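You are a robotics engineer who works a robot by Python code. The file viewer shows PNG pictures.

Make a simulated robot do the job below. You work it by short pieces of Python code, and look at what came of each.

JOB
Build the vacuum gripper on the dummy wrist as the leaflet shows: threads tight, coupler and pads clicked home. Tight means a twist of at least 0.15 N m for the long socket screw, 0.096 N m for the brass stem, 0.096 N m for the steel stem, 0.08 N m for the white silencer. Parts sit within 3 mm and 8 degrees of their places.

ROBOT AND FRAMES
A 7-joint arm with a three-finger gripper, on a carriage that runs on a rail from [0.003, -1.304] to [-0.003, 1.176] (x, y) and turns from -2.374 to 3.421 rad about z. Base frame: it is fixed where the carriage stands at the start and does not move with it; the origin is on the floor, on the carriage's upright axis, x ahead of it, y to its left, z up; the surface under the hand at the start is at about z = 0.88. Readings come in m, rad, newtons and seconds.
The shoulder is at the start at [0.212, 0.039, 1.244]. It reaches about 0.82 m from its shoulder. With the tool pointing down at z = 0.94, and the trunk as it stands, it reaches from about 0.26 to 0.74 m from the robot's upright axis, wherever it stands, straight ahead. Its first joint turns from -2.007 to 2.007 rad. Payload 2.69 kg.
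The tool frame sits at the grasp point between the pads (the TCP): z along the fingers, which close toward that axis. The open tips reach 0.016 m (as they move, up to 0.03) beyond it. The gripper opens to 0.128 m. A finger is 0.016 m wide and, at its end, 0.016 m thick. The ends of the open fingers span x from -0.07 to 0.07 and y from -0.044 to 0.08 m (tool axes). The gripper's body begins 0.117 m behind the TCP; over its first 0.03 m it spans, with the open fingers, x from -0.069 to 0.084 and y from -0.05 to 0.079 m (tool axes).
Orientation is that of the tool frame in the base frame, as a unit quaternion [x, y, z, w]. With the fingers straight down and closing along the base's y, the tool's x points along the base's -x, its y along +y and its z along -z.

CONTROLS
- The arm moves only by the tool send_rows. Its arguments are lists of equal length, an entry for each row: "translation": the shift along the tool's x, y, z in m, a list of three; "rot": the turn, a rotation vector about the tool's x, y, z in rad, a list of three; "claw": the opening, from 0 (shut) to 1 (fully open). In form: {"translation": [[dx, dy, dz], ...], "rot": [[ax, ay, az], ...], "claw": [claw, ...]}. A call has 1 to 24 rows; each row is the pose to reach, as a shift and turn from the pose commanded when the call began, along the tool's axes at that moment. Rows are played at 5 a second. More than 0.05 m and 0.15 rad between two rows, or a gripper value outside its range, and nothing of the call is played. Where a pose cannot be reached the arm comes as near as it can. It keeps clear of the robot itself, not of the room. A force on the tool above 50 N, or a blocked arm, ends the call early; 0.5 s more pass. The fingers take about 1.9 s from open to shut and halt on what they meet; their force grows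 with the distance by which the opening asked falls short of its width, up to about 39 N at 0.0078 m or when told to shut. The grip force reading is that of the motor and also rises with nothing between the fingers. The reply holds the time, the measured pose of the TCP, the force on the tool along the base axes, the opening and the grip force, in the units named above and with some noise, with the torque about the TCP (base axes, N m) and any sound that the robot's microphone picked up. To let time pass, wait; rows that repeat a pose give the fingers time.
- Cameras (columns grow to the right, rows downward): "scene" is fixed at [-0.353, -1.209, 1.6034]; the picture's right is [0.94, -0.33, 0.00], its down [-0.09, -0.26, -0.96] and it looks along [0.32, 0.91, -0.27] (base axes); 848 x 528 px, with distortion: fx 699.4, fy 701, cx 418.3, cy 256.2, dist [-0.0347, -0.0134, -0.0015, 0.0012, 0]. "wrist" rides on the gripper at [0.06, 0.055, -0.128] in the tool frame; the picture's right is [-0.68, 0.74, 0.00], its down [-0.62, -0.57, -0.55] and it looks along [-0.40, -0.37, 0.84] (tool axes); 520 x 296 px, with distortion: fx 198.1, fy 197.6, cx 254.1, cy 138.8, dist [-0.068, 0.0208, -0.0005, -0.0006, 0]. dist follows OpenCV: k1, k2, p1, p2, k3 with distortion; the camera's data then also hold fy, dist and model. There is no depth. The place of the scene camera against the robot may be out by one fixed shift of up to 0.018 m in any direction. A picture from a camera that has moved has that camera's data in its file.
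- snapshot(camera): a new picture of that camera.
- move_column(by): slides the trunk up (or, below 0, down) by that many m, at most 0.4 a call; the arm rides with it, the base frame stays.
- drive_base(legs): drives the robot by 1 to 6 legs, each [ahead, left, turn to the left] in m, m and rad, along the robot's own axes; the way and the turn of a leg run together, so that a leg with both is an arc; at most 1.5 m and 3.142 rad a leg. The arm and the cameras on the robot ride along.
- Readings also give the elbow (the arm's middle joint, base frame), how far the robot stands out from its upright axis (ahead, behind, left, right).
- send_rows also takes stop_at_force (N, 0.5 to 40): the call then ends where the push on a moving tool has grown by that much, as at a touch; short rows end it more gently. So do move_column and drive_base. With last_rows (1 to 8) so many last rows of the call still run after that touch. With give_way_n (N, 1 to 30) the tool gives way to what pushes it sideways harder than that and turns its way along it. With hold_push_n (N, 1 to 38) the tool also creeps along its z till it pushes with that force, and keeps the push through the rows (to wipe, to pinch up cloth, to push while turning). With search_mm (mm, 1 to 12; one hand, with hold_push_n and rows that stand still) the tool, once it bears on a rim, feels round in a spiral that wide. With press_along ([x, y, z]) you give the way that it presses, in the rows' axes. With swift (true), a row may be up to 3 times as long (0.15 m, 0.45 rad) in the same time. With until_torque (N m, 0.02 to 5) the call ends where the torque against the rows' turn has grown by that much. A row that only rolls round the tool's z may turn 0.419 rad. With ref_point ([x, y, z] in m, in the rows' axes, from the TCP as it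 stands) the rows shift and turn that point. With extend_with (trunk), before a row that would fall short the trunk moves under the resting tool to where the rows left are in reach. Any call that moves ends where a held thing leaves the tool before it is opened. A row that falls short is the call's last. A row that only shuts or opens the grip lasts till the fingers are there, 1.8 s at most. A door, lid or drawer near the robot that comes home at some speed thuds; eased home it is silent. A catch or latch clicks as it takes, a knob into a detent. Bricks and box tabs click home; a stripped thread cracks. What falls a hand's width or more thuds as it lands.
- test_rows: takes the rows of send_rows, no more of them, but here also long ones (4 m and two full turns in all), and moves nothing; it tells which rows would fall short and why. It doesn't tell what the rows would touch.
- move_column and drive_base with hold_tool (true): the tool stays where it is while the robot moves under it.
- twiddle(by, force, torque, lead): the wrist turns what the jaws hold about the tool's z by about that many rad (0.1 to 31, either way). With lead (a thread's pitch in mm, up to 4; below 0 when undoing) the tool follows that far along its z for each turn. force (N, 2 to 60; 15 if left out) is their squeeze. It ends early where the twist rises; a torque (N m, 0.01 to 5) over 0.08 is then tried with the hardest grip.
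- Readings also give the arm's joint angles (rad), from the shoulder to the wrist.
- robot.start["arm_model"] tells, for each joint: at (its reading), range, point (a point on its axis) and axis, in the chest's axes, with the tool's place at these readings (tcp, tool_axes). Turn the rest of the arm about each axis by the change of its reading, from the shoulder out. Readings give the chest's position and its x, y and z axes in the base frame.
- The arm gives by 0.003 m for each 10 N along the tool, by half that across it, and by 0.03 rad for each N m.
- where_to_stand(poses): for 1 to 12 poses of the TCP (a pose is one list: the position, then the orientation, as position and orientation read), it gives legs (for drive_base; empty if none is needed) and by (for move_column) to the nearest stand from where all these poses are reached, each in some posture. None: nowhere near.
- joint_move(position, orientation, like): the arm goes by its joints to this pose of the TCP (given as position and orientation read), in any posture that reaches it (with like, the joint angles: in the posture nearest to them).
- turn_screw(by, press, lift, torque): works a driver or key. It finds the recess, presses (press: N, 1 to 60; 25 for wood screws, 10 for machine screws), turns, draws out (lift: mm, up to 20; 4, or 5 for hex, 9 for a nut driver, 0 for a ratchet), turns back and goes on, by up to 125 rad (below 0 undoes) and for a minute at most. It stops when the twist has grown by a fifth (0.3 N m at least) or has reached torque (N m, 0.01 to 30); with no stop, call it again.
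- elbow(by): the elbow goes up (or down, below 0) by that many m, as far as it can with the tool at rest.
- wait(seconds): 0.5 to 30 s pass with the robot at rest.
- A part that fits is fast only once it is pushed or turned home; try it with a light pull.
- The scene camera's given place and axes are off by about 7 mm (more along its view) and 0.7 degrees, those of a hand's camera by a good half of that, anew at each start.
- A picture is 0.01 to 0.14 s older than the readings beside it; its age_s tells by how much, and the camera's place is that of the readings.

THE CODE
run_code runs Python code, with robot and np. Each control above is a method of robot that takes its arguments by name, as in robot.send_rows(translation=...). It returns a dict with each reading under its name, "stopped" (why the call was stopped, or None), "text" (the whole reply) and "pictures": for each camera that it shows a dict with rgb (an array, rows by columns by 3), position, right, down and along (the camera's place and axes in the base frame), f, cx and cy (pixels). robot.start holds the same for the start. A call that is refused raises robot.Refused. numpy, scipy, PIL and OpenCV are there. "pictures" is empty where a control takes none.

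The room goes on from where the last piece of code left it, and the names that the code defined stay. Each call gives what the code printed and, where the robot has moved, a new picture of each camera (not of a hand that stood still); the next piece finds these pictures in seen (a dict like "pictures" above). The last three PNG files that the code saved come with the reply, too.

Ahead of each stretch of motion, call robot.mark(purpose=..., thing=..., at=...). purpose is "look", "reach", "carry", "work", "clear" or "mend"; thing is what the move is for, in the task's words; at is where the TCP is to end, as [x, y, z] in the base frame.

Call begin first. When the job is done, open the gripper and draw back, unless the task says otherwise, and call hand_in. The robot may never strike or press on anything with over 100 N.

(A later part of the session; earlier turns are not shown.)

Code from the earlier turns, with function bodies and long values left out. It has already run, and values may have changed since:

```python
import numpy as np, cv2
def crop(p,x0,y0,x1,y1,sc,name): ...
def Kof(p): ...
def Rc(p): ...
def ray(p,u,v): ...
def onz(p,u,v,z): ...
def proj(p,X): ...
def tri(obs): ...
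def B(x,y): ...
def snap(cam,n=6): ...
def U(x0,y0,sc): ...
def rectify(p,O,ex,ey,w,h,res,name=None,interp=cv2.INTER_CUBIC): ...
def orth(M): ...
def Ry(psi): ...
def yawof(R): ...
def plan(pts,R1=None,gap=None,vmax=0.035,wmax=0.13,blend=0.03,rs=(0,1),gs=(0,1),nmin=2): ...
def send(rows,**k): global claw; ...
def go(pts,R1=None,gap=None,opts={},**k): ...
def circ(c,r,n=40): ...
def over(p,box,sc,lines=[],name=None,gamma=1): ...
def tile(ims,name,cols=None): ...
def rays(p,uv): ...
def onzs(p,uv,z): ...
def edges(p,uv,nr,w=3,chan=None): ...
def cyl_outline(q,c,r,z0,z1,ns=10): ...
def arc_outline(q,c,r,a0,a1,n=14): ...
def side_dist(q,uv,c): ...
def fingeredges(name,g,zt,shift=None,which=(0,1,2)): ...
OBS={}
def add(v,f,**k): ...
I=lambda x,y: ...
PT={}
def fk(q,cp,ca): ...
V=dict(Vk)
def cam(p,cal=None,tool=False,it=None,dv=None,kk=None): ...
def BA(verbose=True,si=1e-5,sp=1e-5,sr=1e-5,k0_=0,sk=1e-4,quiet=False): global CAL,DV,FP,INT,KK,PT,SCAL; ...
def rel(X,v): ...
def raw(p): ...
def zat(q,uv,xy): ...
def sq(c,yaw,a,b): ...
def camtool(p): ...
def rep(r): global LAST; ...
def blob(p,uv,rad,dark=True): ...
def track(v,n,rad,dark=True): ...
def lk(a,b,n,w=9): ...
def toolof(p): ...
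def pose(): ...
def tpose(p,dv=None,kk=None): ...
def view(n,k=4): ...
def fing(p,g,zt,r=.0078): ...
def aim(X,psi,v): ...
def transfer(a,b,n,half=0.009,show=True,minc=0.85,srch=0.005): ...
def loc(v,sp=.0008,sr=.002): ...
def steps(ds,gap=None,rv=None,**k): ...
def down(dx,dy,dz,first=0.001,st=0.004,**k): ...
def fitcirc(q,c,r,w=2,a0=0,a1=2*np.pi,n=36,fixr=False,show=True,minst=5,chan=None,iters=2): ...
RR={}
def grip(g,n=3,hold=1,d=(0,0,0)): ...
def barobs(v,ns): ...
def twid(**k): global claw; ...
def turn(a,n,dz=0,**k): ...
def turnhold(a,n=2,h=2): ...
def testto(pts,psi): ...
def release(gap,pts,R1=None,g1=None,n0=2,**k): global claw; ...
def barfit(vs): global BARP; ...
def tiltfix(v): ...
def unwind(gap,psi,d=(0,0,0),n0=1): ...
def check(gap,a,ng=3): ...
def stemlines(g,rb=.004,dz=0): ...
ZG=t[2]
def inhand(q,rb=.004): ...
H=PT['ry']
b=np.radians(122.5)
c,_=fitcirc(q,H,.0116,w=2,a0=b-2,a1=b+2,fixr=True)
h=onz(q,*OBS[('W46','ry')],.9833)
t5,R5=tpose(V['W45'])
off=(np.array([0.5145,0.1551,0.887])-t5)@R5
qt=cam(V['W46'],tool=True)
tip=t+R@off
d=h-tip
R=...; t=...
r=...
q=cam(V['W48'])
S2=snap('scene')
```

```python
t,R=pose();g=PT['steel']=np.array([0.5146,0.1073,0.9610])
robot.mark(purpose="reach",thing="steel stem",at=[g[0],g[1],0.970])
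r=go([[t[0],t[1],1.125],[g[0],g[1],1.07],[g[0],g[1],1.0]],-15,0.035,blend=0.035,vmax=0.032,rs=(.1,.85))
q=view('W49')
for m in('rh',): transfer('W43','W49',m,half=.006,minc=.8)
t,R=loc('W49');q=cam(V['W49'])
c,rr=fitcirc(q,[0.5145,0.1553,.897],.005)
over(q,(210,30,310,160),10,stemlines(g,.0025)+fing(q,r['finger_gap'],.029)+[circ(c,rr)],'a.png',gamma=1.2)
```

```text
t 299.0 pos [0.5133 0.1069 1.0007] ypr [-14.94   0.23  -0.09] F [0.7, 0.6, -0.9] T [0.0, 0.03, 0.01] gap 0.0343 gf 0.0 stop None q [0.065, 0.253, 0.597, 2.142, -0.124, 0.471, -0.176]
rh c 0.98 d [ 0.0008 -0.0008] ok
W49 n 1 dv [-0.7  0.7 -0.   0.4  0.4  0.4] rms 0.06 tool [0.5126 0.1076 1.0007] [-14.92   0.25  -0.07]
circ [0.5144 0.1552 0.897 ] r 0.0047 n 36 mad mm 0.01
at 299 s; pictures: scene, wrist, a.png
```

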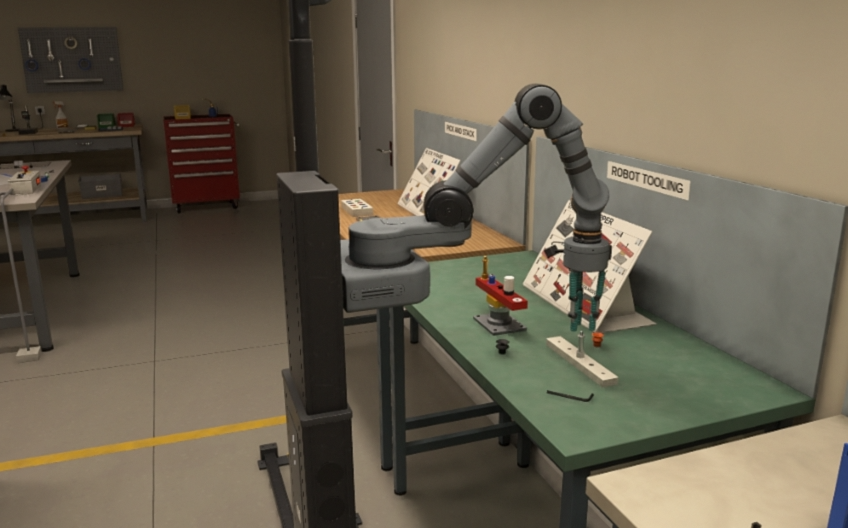

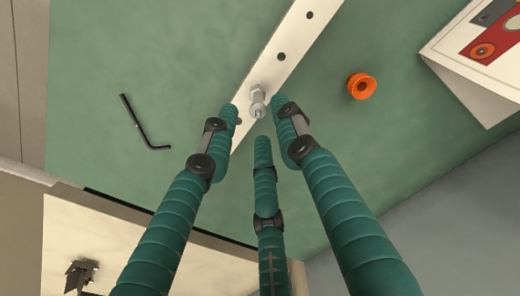

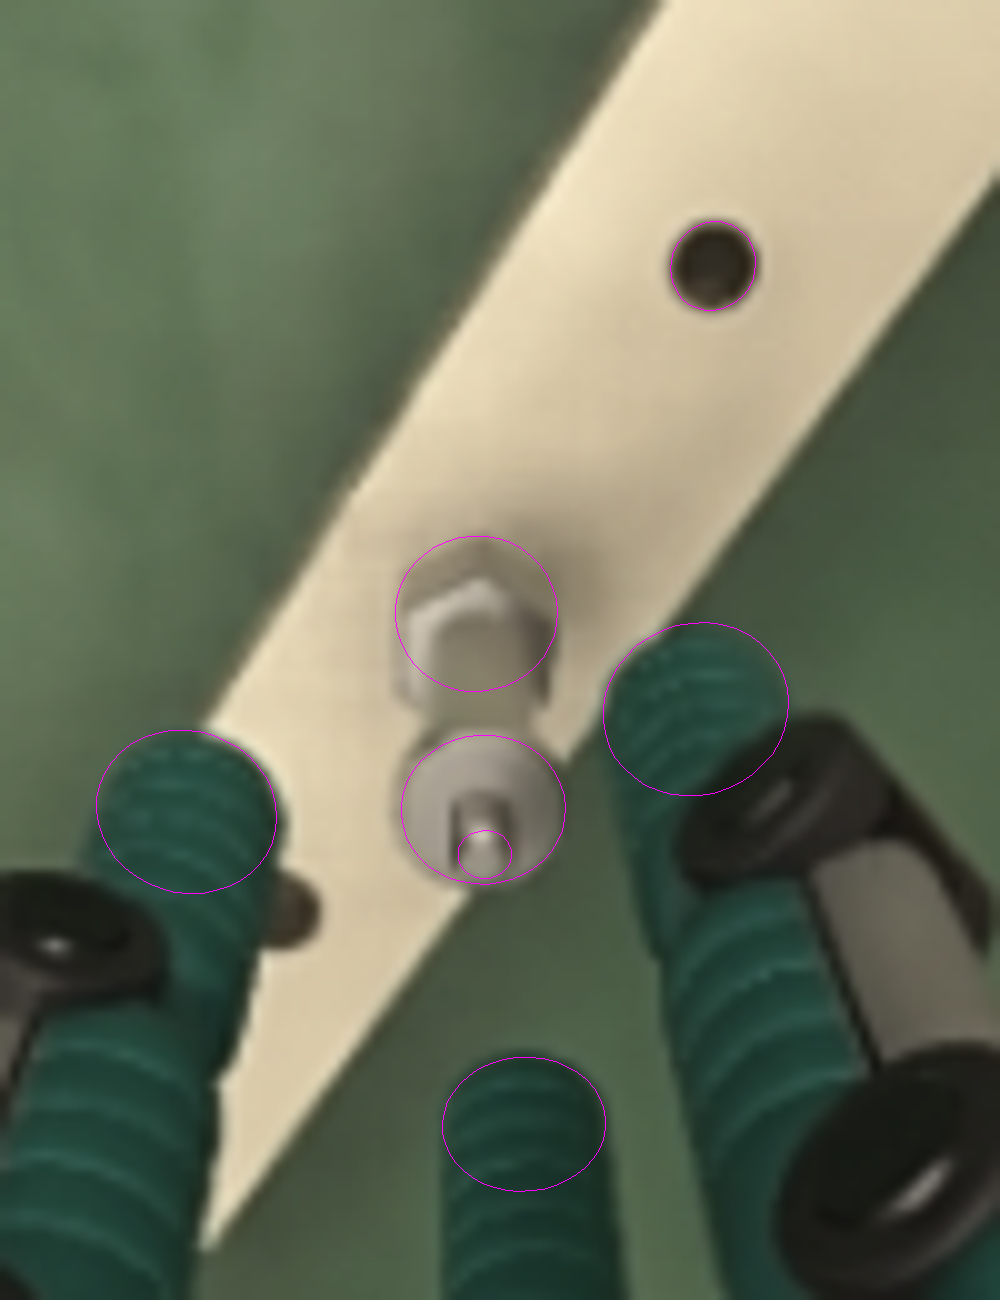

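```python
PT['rh2']=c;OBS[('W49','rh2')]=proj(q,c)
tg=np.array([0.5146,0.1073,0.9705]);X,Rr=aim(tg,-15,'W49')
r=go([X],Rr,0.028,vmax=0.012)
q=view('W50')
for m in('rh','rh2'): transfer('W49','W50',m,half=.007,minc=.8)
t,R=loc('W50');d=tg-t;print(d)
if np.linalg.norm(d)<0.003:
    r=grip(0.007,4,1,d=d)
    q=view('W51')
    for m in('rh','rh2'): transfer('W50','W51',m,half=.007,minc=.8,show=False)
    t,R=loc('W51');q=cam(V['W51']);ZG=t[2];off=(np.array([0.5146,0.1073,0.887])-t)@R;print(off)
    over(q,(225,80,290,150),10,inhand(q,.003),'c.png',gamma=1.1)
    H=PT['rw'];t,R=pose()
    if r['grasp_force']>20 and r['finger_gap']>0.013:
        robot.mark(purpose="carry",thing="steel stem",at=[H[0],H[1],1.061])
        r=go([[t[0],t[1],1.115],[H[0],H[1],1.115],[H[0],H[1],1.09]],-15,blend=0.06,vmax=0.028)
        q=view('W52');t,R=tpose(q)
        over(q,(190,0,330,160),9,[circ(PT[n],RR[n]) for n in('rw',)]+inhand(q,.003),'b.png',gamma=1.1)
        S2=snap('scene');crop(S2,485,245,555,315,13,'a.png')
```

```text
t 300.1 pos [0.5166 0.1081 0.9702] ypr [-14.94   0.31  -0.06] F [0.4, 0.1, -0.3] T [0.0, -0.01, -0.02] gap 0.0292 gf 0.1 stop None q [0.058, 0.258, 0.696, 2.124, -0.101, 0.377, -0.15]
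rh c 0.99 d [0.0004 0.    ] ok
rh2 c 0.99 d [0.0002 0.0002] ok
W50 n 2 dv [-0.3 -0.1  0.2 -0.   0.1  0.5] rms 0.10 tool [0.5163 0.108  0.9704] [-14.92   0.32  -0.06]
[-0.0017 -0.0007  0.0001]
t 302.0 pos [0.515  0.1072 0.9702] ypr [-15.06   0.02  -0.21] F [0.4, 0.4, 0.0] T [0.0, 0.03, -0.05] gap 0.0168 gf 38.2 stop None q [0.058, 0.264, 0.693, 2.138, -0.096, 0.36, -0.15]
   >> mean force: [0.03, -0.13, 0.14]
W51 n 2 dv [-0.4  0.3  0.2  0.1  0.2  0.8] rms 0.15 tool [0.5146 0.1075 0.9704] [-15.02   0.03  -0.21]
[-0.      0.0001  0.0834]
t 305.7 pos [0.4453 0.2996 1.0916] ypr [-15.08   0.08   0.28] F [-0.7, -0.2, -0.5] T [-0.01, 0.01, -0.03] gap 0.0168 gf 38.7 stop None q [-0.309, 0.166, 0.145, 2.386, -0.173, 0.71, 0.208]
at 306 s; pictures: scene, wrist, c.png, b.png, a.png
```

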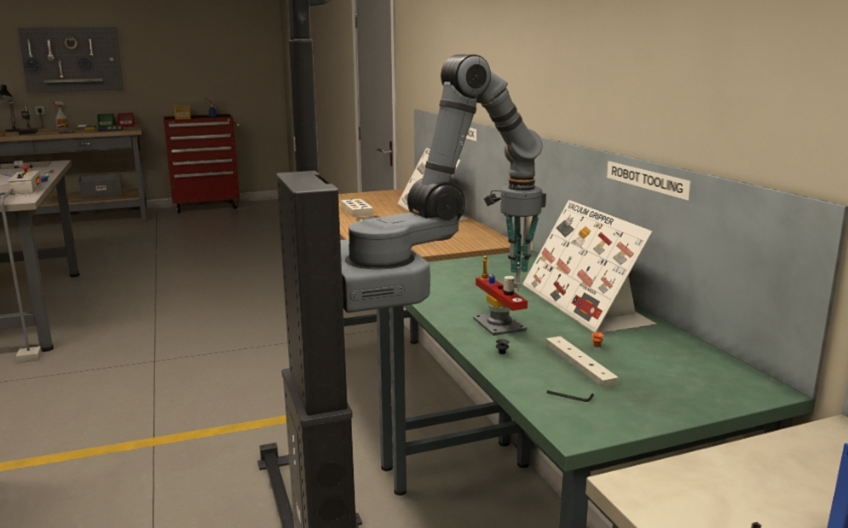

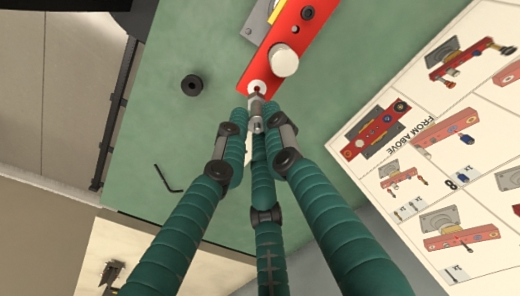

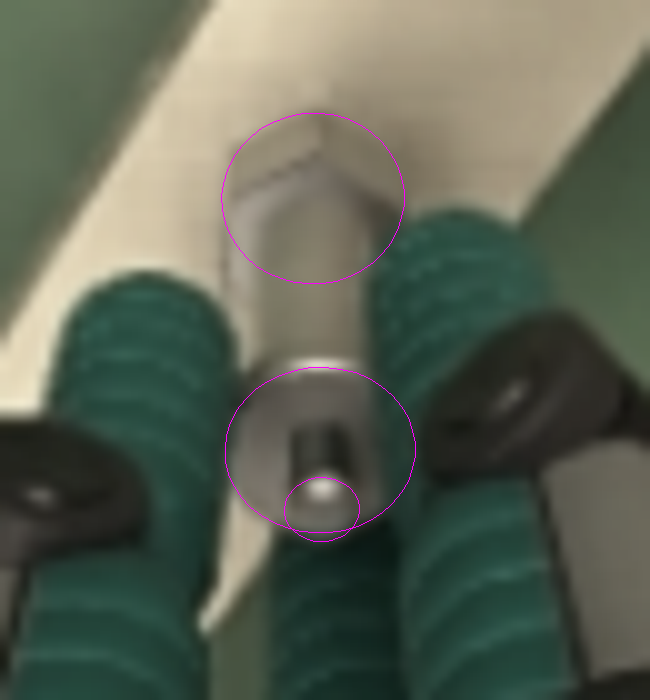

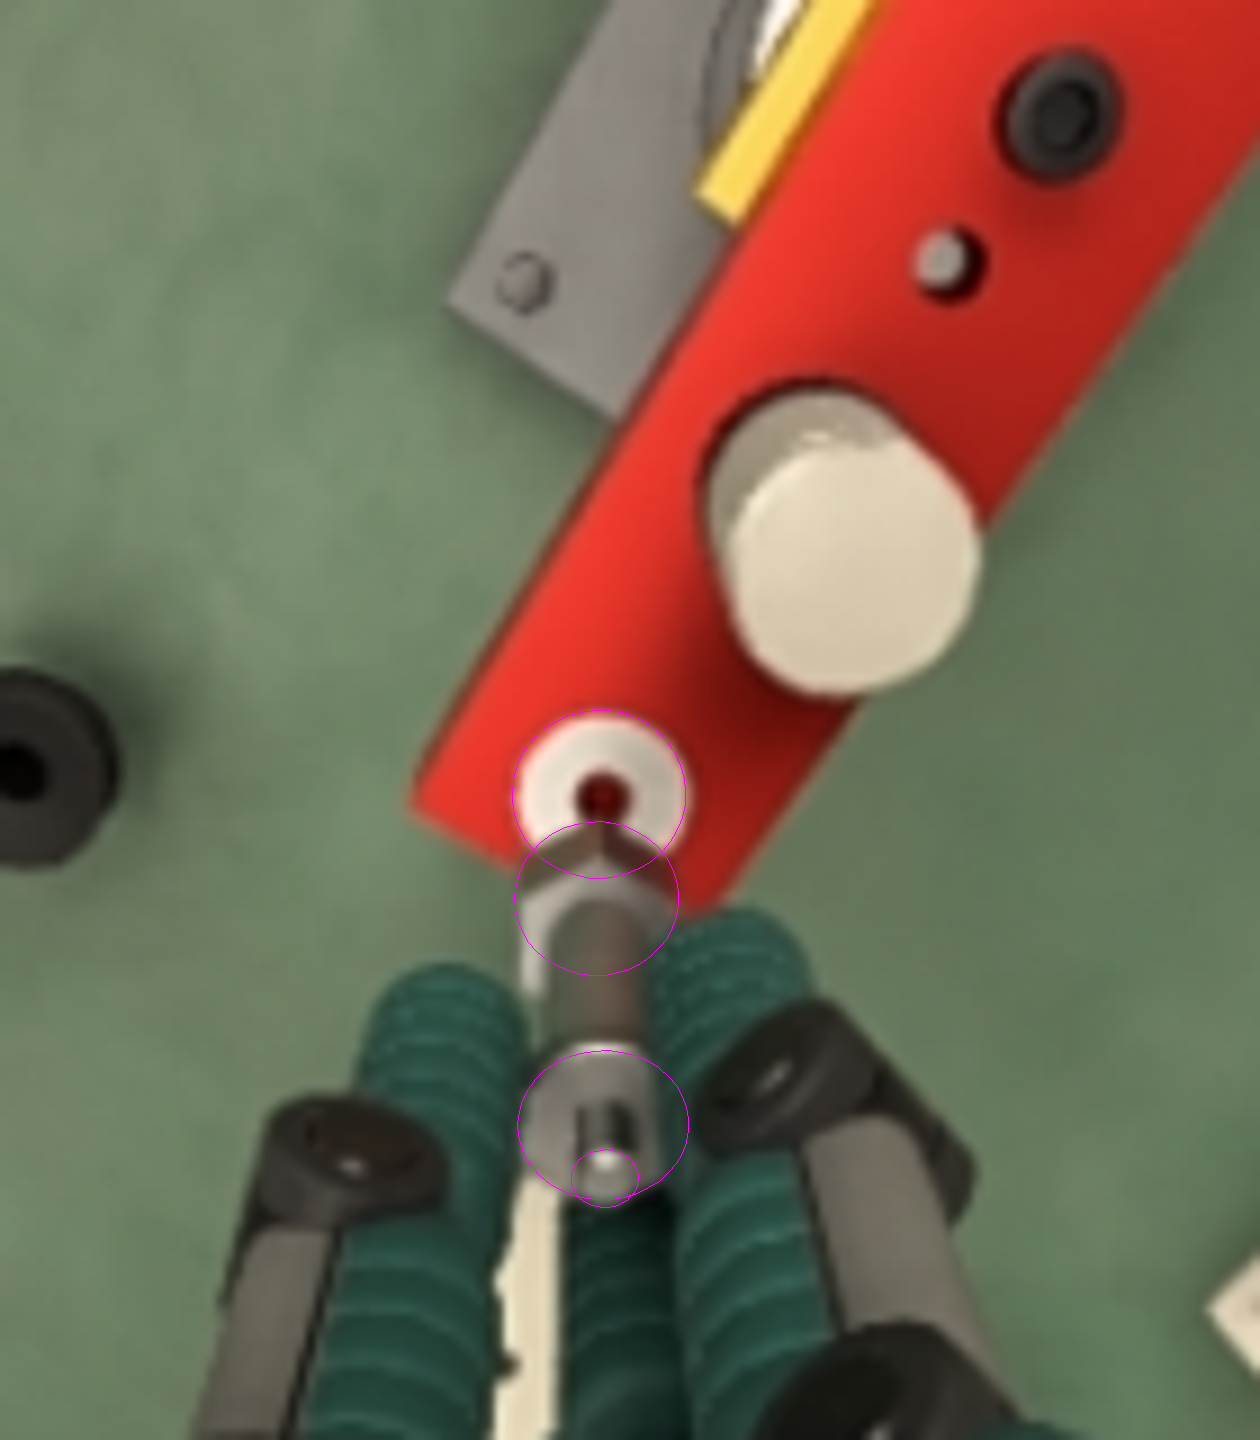

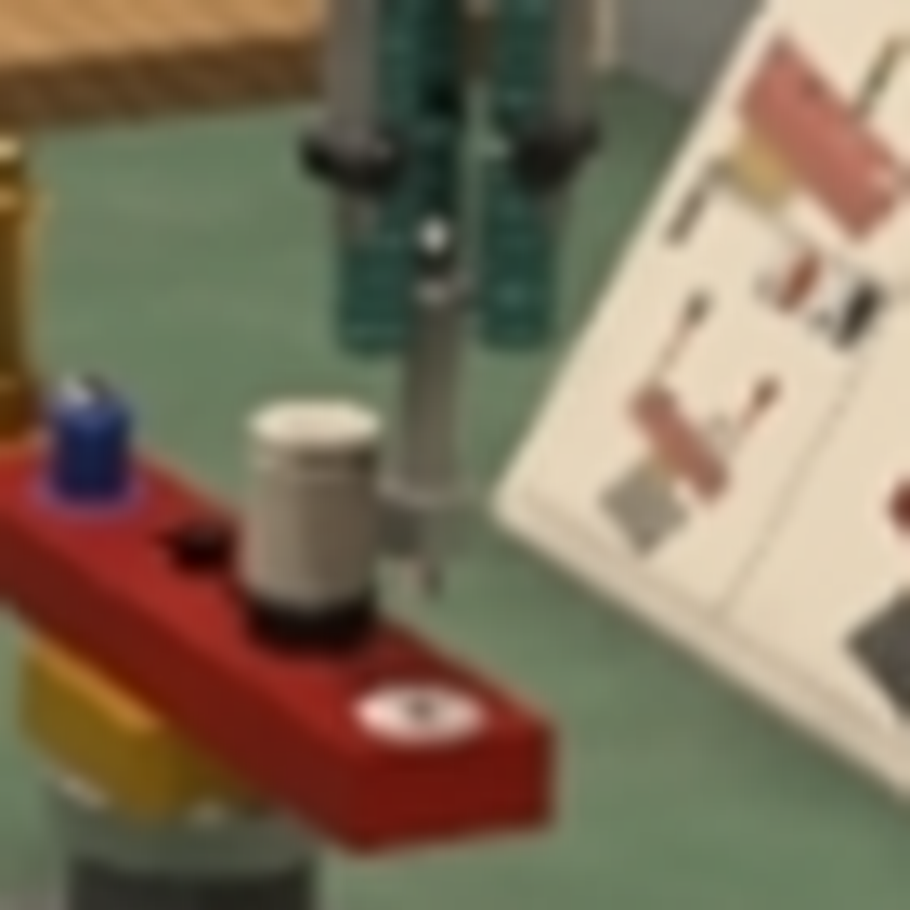

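```python
b=np.radians(122.5);c,_=fitcirc(q,H,.0116,w=2,a0=b-2,a1=b+2,fixr=True);c2,_=fitcirc(q,c,.0038,w=1.5,a0=b-2.3,a1=b+2.3);OBS[('W52','rw')]=proj(q,(c+c2)/2)
f=U(190,0,9);add('W52',f,boltF=(526,284),pF=(444,303),rB=(951,264))
t,R=loc('W52');q=cam(V['W52']);h=onz(q,*OBS[('W52','rw')],.9835)
OBS[('W52','e3')]=np.array(f(409,805));PT['e3']=onz(q,*OBS[('W52','e3')],.9835)
PT['st'],_=fitcirc(q,[0.4448,0.348,1.028],.013);OBS[('W52','st')]=proj(q,PT['st'])
tip=t+R@off;d=h-tip;print(h,tip,d)
if np.linalg.norm(d[:2])<0.003:
    r=down(d[0],d[1],0.036,first=0.004,st=0.003,stop_at_force=4)
    q=view('W53')
    for n in('boltF','pF','e3'): transfer('W52','W53',n,half=.006)
    transfer('W52','W53','st',half=.015)
    t,R=loc('W53');q=cam(V['W53']);print('tip',t+R@off)
    over(q,(200,50,320,160),10,[circ(PT[n],RR[n]) for n in('rw',)]+inhand(q,.003),'b.png',gamma=1.1)
    S2=snap('scene');crop(S2,485,245,555,315,13,'a.png')
```

```text
circ [0.4459 0.3011 0.9835] r 0.0116 n 36 mad mm 0.10
circ [0.4459 0.3011 0.9835] r 0.0038 n 36 mad mm 0.02
W52 n 4 dv [-0.3 -0.  -0.4  1.5 -0.6 -1.2] rms 0.19 tool [0.445  0.2996 1.0912] [-15.15   0.05   0.36]
circ [0.445  0.3482 1.028 ] r 0.0130 n 34 mad mm 0.10
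[0.4455 0.3013 0.9835] [0.4449 0.3002 1.0078] [ 0.0006  0.0012 -0.0243]
t 308.6 pos [0.446  0.301  1.0602] ypr [-15.05  -0.13   0.18] F [0.2, 0.4, 0.6] T [-0.03, -0.06, 0.02] gap 0.0168 gf 39.0 stop stopped in row 12: the force on the tool changed by as much as was asked; the commanded pose now lies on the row's line, as far along as the tool got q [-0.321, 0.18, 0.243, 2.433, -0.126, 0.538, 0.251]
   >> stopped in row 12: the force on the tool changed by as much as was asked; the commanded pose now lies on the row's line, as far along as the tool got
boltF c 0.94 d [ 0.0004 -0.0002] ok
pF c 0.98 d [ 0.0002 -0.0006] ok
e3 c 0.99 d [0.0004 0.    ] ok
st c 0.96 d [0.0002 0.0004] ok
W53 n 4 dv [-0.3 -0.3 -0.   2.6  0.2 -0.9] rms 0.15 tool [0.4457 0.3007 1.0602] [-15.1   -0.11   0.33]
tip [0.4459 0.3013 0.9769]
at 309 s; pictures: scene, wrist, b.png, a.png
```

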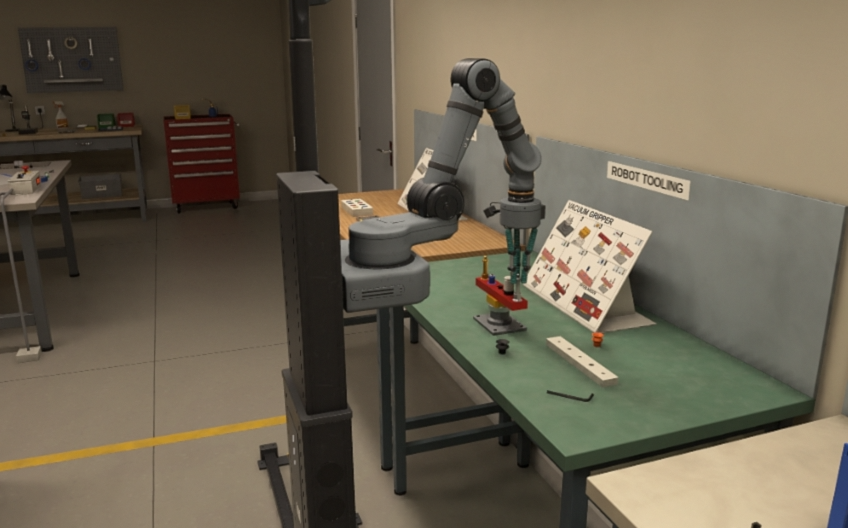

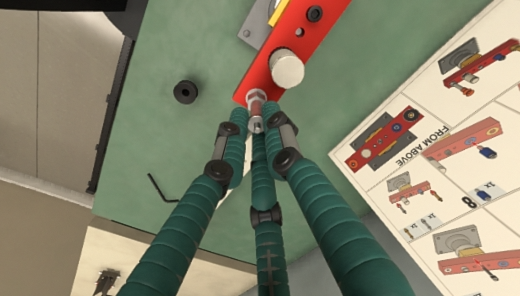

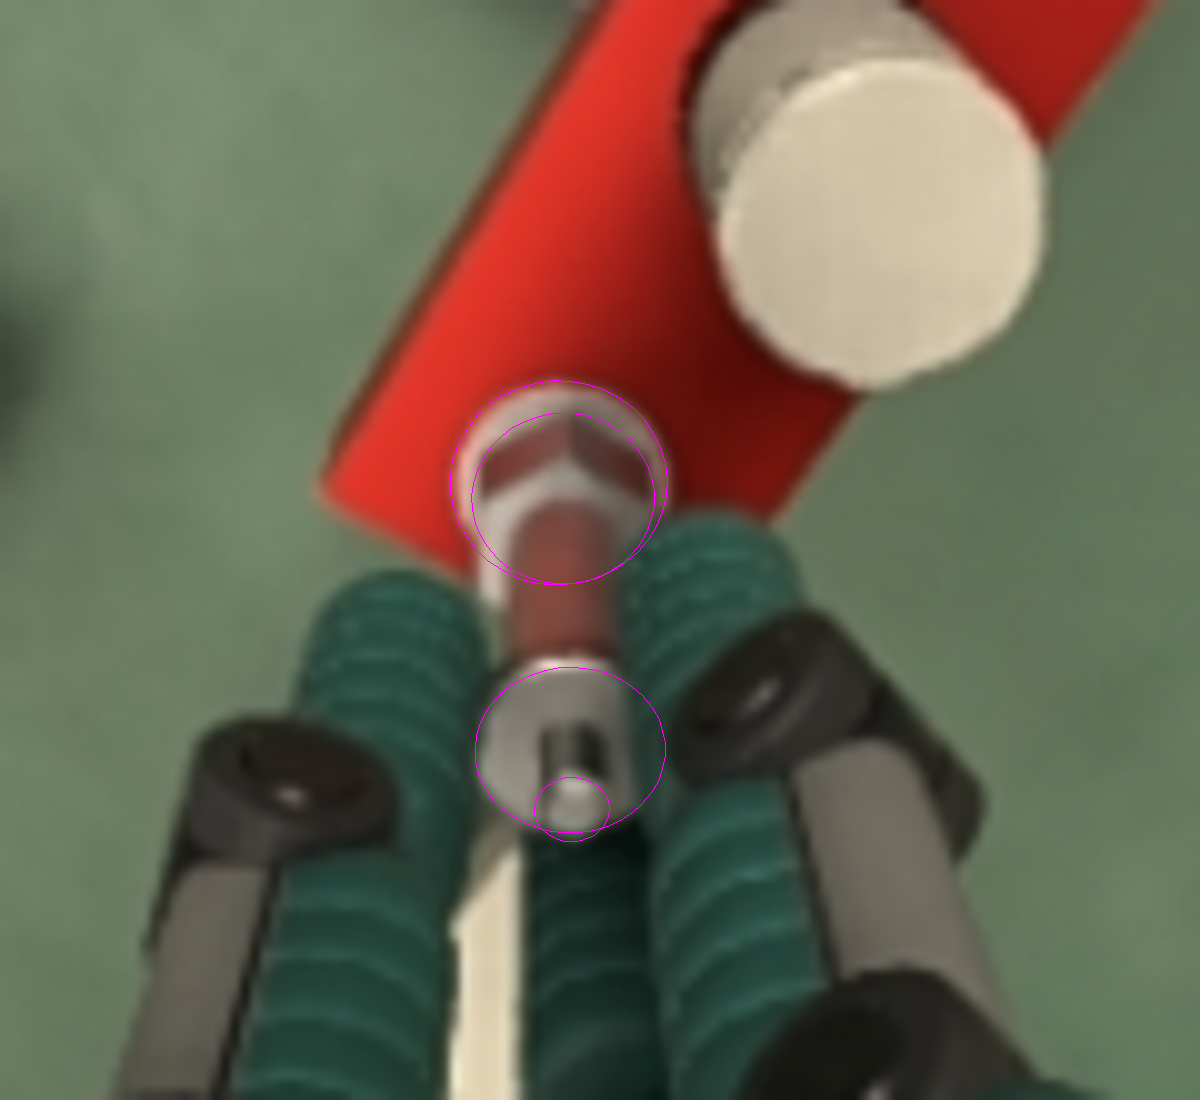

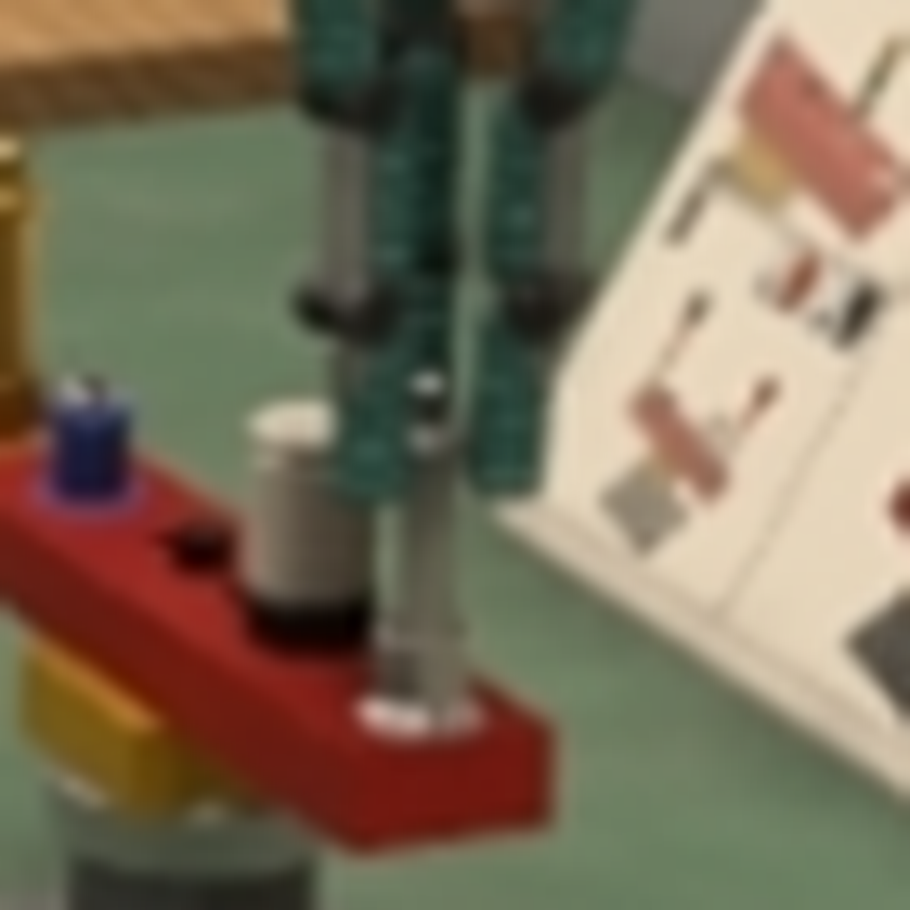

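```python
robot.mark(purpose="work",thing="steel stem",at=[H[0],H[1],1.057])
r=steps([[0,0,-0.0008],[0,0,-0.0015],[0,0,-0.0015]])
if r['force'][2]>0.8:
    r=twid(by=31,force=25,torque=0.16,lead=1.0)
q=view('W54')
for n in('boltF','pF','e3'): transfer('W53','W54',n,half=.006,minc=.8)
transfer('W53','W54','st',half=.015,minc=.8)
if any(w=='W54' for w,n in OBS): loc('W54')
q=cam(V['W54']);H=np.array([0.4455,0.3013,.9835])
over(q,(200,50,320,160),10,[circ(H,.0116)]+stemlines(H,.003,dz=.9835-.897),'b.png',gamma=1.1)
S2=snap('scene');crop(S2,485,245,555,315,13,'a.png')
```

```text
t 309.2 pos [0.446  0.301  1.0602] ypr [-15.05  -0.13   0.18] F [-0.4, -1.0, 3.3] T [-0.02, -0.03, -0.05] gap 0.0168 gf 38.6 stop None q [-0.321, 0.18, 0.244, 2.433, -0.124, 0.536, 0.251]
t 374.0 pos [0.4455 0.3007 1.0554] ypr [-6.38  0.31  0.52] F [0.6, -0.8, 0.3] T [0.0, -0.04, 0.01] gap 0.025 gf 0.1 stop the twist at the wrist rose to the torque asked for q [-0.323, 0.188, 0.262, 2.433, -0.105, 0.52, 0.082]
   >> mean force: [0.25, -0.48, -0.15]
   >> fingers rolled: 24.871
   >> strokes: 12
   >> stopped: the twist at the wrist rose to the torque asked for
boltF c 0.94 d [-0.0004 -0.0006] ok
pF c 0.99 d [-0.0008 -0.001 ] ok
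e3 c 0.99 d [-0.0006 -0.0002] ok
st c 0.96 d [-0.0004  0.    ] ok
W54 n 4 dv [ 0.4  0.1 -0.   2.7 -0.6 -0.3] rms 0.18 tool [0.4459 0.3008 1.0553] [-6.39  0.27  0.68]
at 374 s; pictures: scene, wrist, b.png, a.png
```

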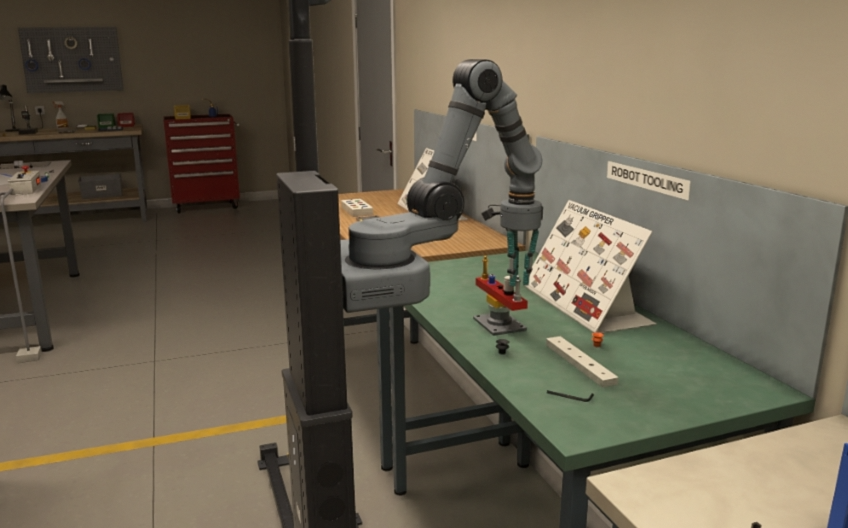

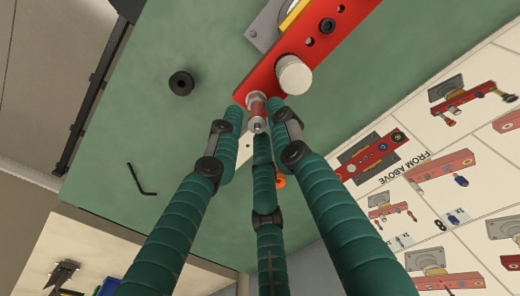

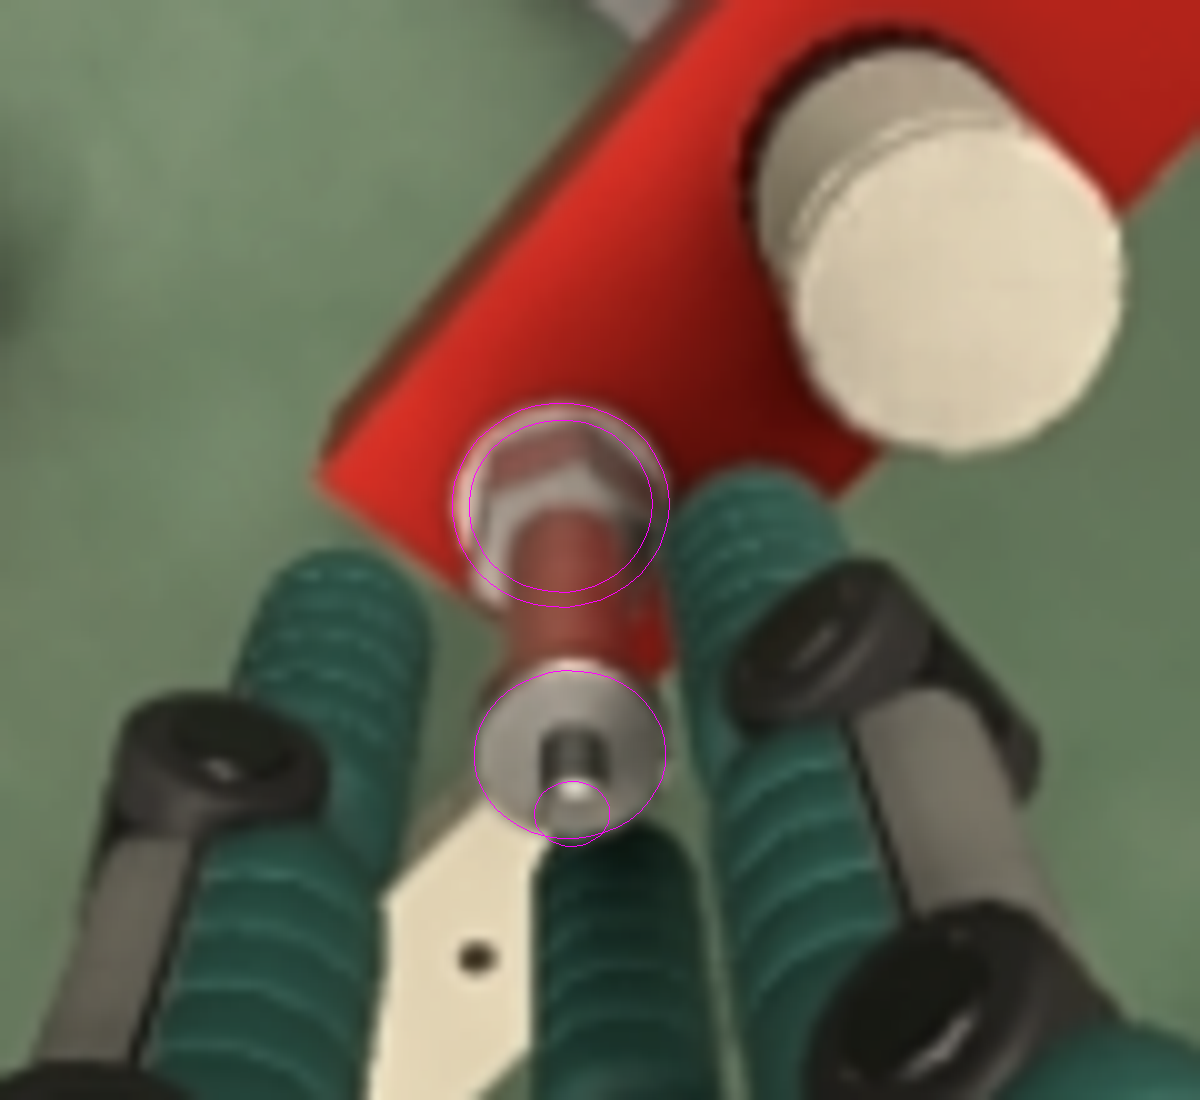

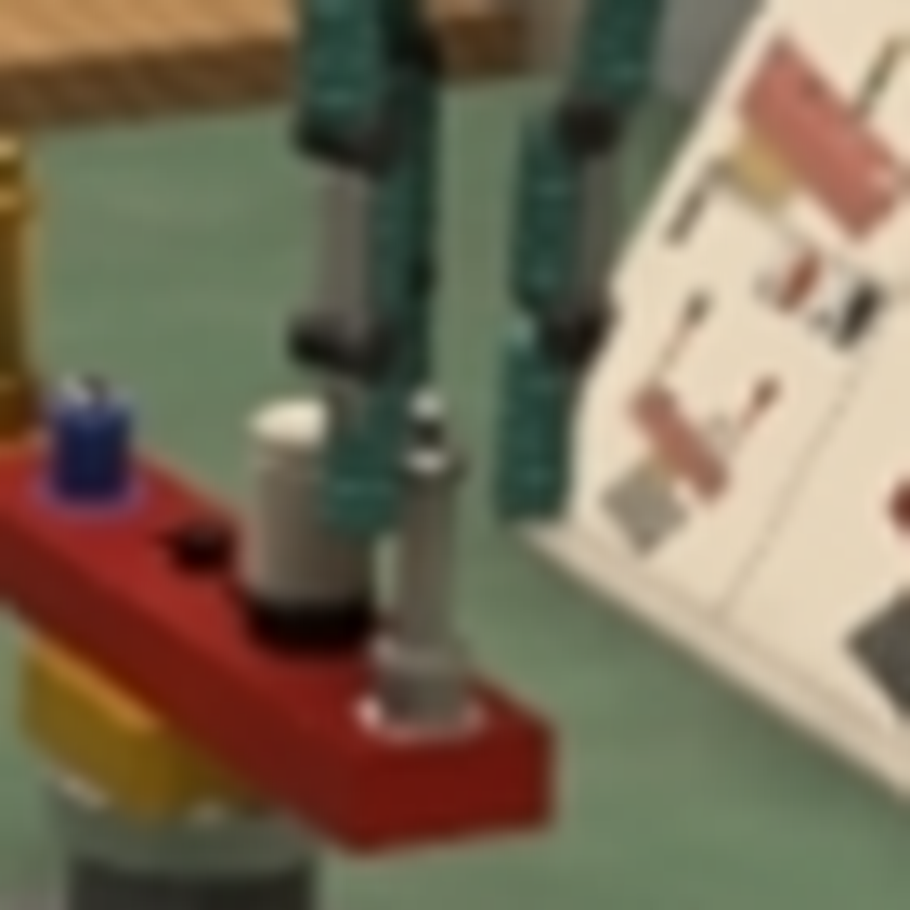

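```python
def padlines(g,R1,R2,R3,z1=.912,z2=.900): return [circ([g[0],g[1],z],r_) for z,r_ in((z1,R1),(z2,R2),(.880,R3))]
def show(vs,g,L,name,gam,h=26,sc=10):
    ims=[]
    for v in vs:
        qq=cam(V[v]);u,w=proj(qq,[g[0],g[1],.898]);ims.append(over(qq,(u-h,w-h,u+h,w+h),sc,L,gamma=gam))
    tile(ims,name,3)
show(('W12','W13','W37','W38','W44','W49'),PT['orange'],padlines(PT['orange'],.013,.013,.008),'a.png',1,32,8)
show(('W8','W18','W28','W34','W53','W2'),PT['black'],padlines(PT['black'],.016,.016,.008),'b.png',.55,20,13)
t,R=pose();g=PT['black'];testto([[t[0],t[1],1.10],[g[0],g[1],1.08],[g[0],g[1],0.918]],-15)
```

```text
every row is in reach
at 374 s; pictures: scene, wrist, a.png, b.png
```

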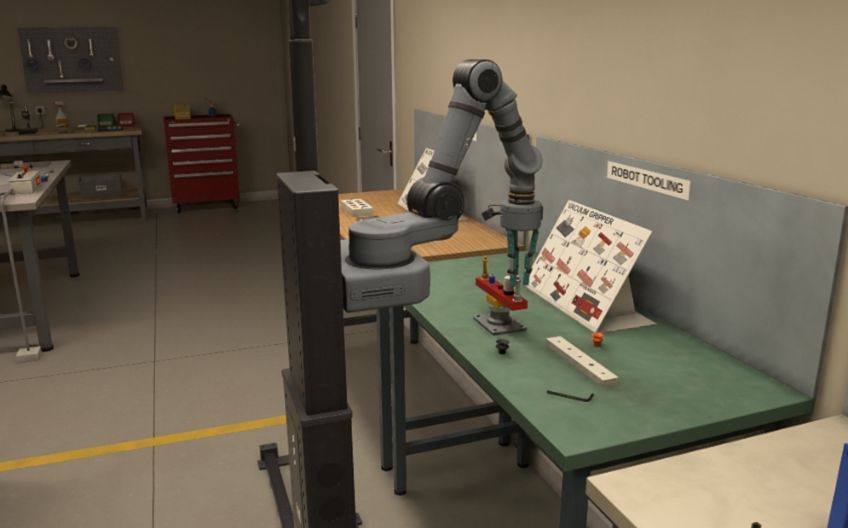

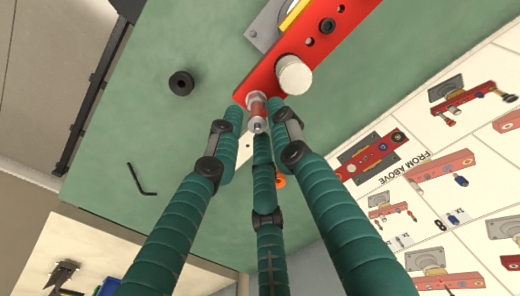

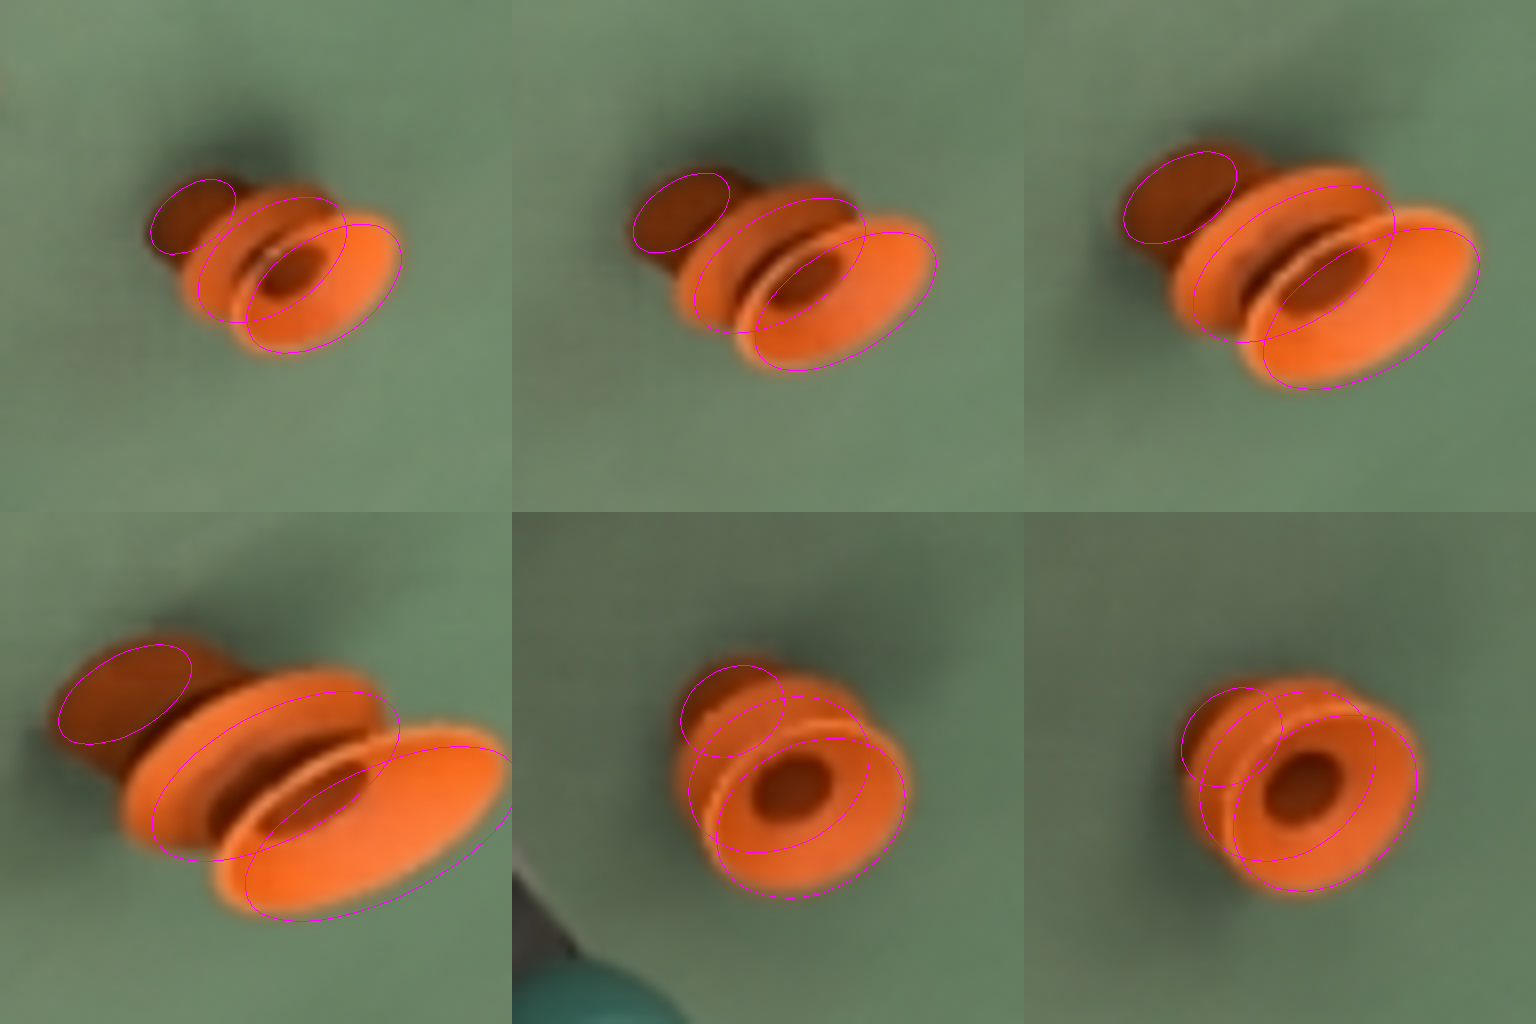

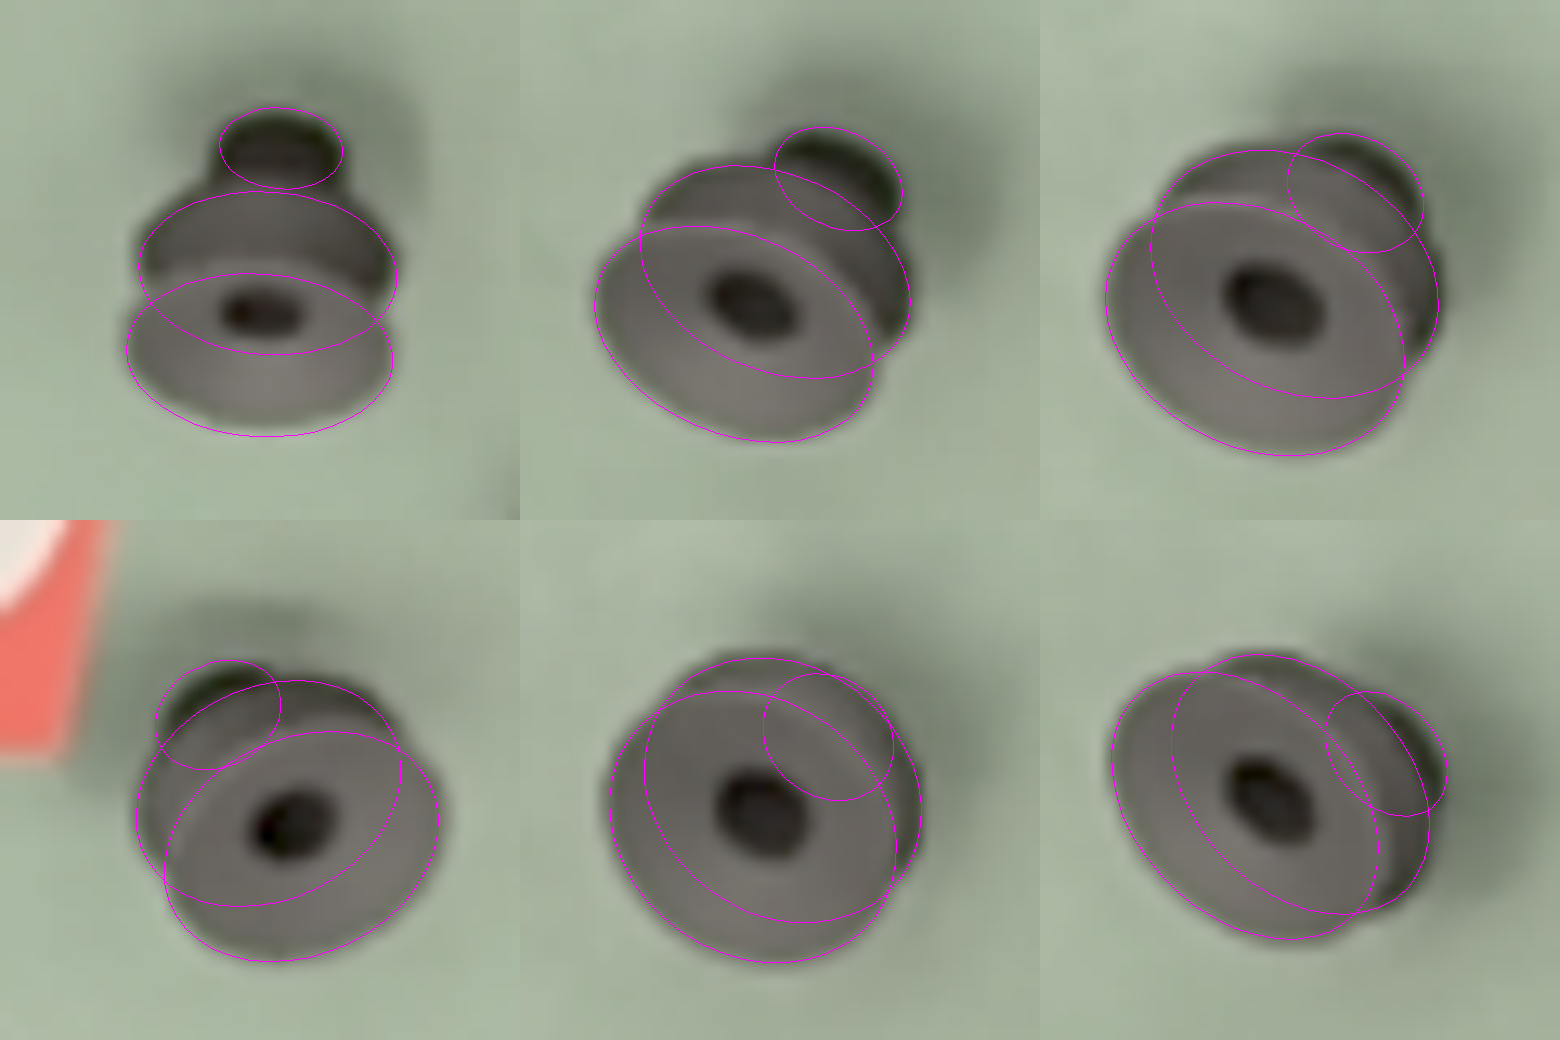

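```python
t,R=pose();g=PT['black']
robot.mark(purpose="reach",thing="black pad",at=[g[0],g[1],0.919])
r=go([[t[0],t[1],1.115],[g[0],g[1],1.11],[g[0],g[1],0.955]],-20,0.052,blend=0.03,vmax=0.026,rs=(.15,.85),gs=(.15,.85))
q=view('W55');t,R=tpose(q);c,rr=fitcirc(q,[g[0],g[1],.911],.016,w=3,a0=np.radians(117+75),a1=np.radians(117+285),fixr=True);print(c-t)
over(q,(200,60,320,170),10,padlines(c,.016,.016,.008,.911,.899)+fing(q,r['finger_gap'],.029),'a.png',gamma=.6)
```

```text
t 377.9 pos [0.3718 0.2288 0.9555] ypr [-19.95   0.15  -0.04] F [0.8, 0.3, 0.3] T [0.03, 0.07, -0.02] gap 0.0508 gf 0.0 stop None q [-1.009, 1.494, 0.674, 2.395, -0.03, 0.087, -0.154]
circ [0.3696 0.2268 0.911 ] r 0.0160 n 36 mad mm 0.17
[-0.0022 -0.0019 -0.0445]
at 378 s; pictures: scene, wrist, a.png
```

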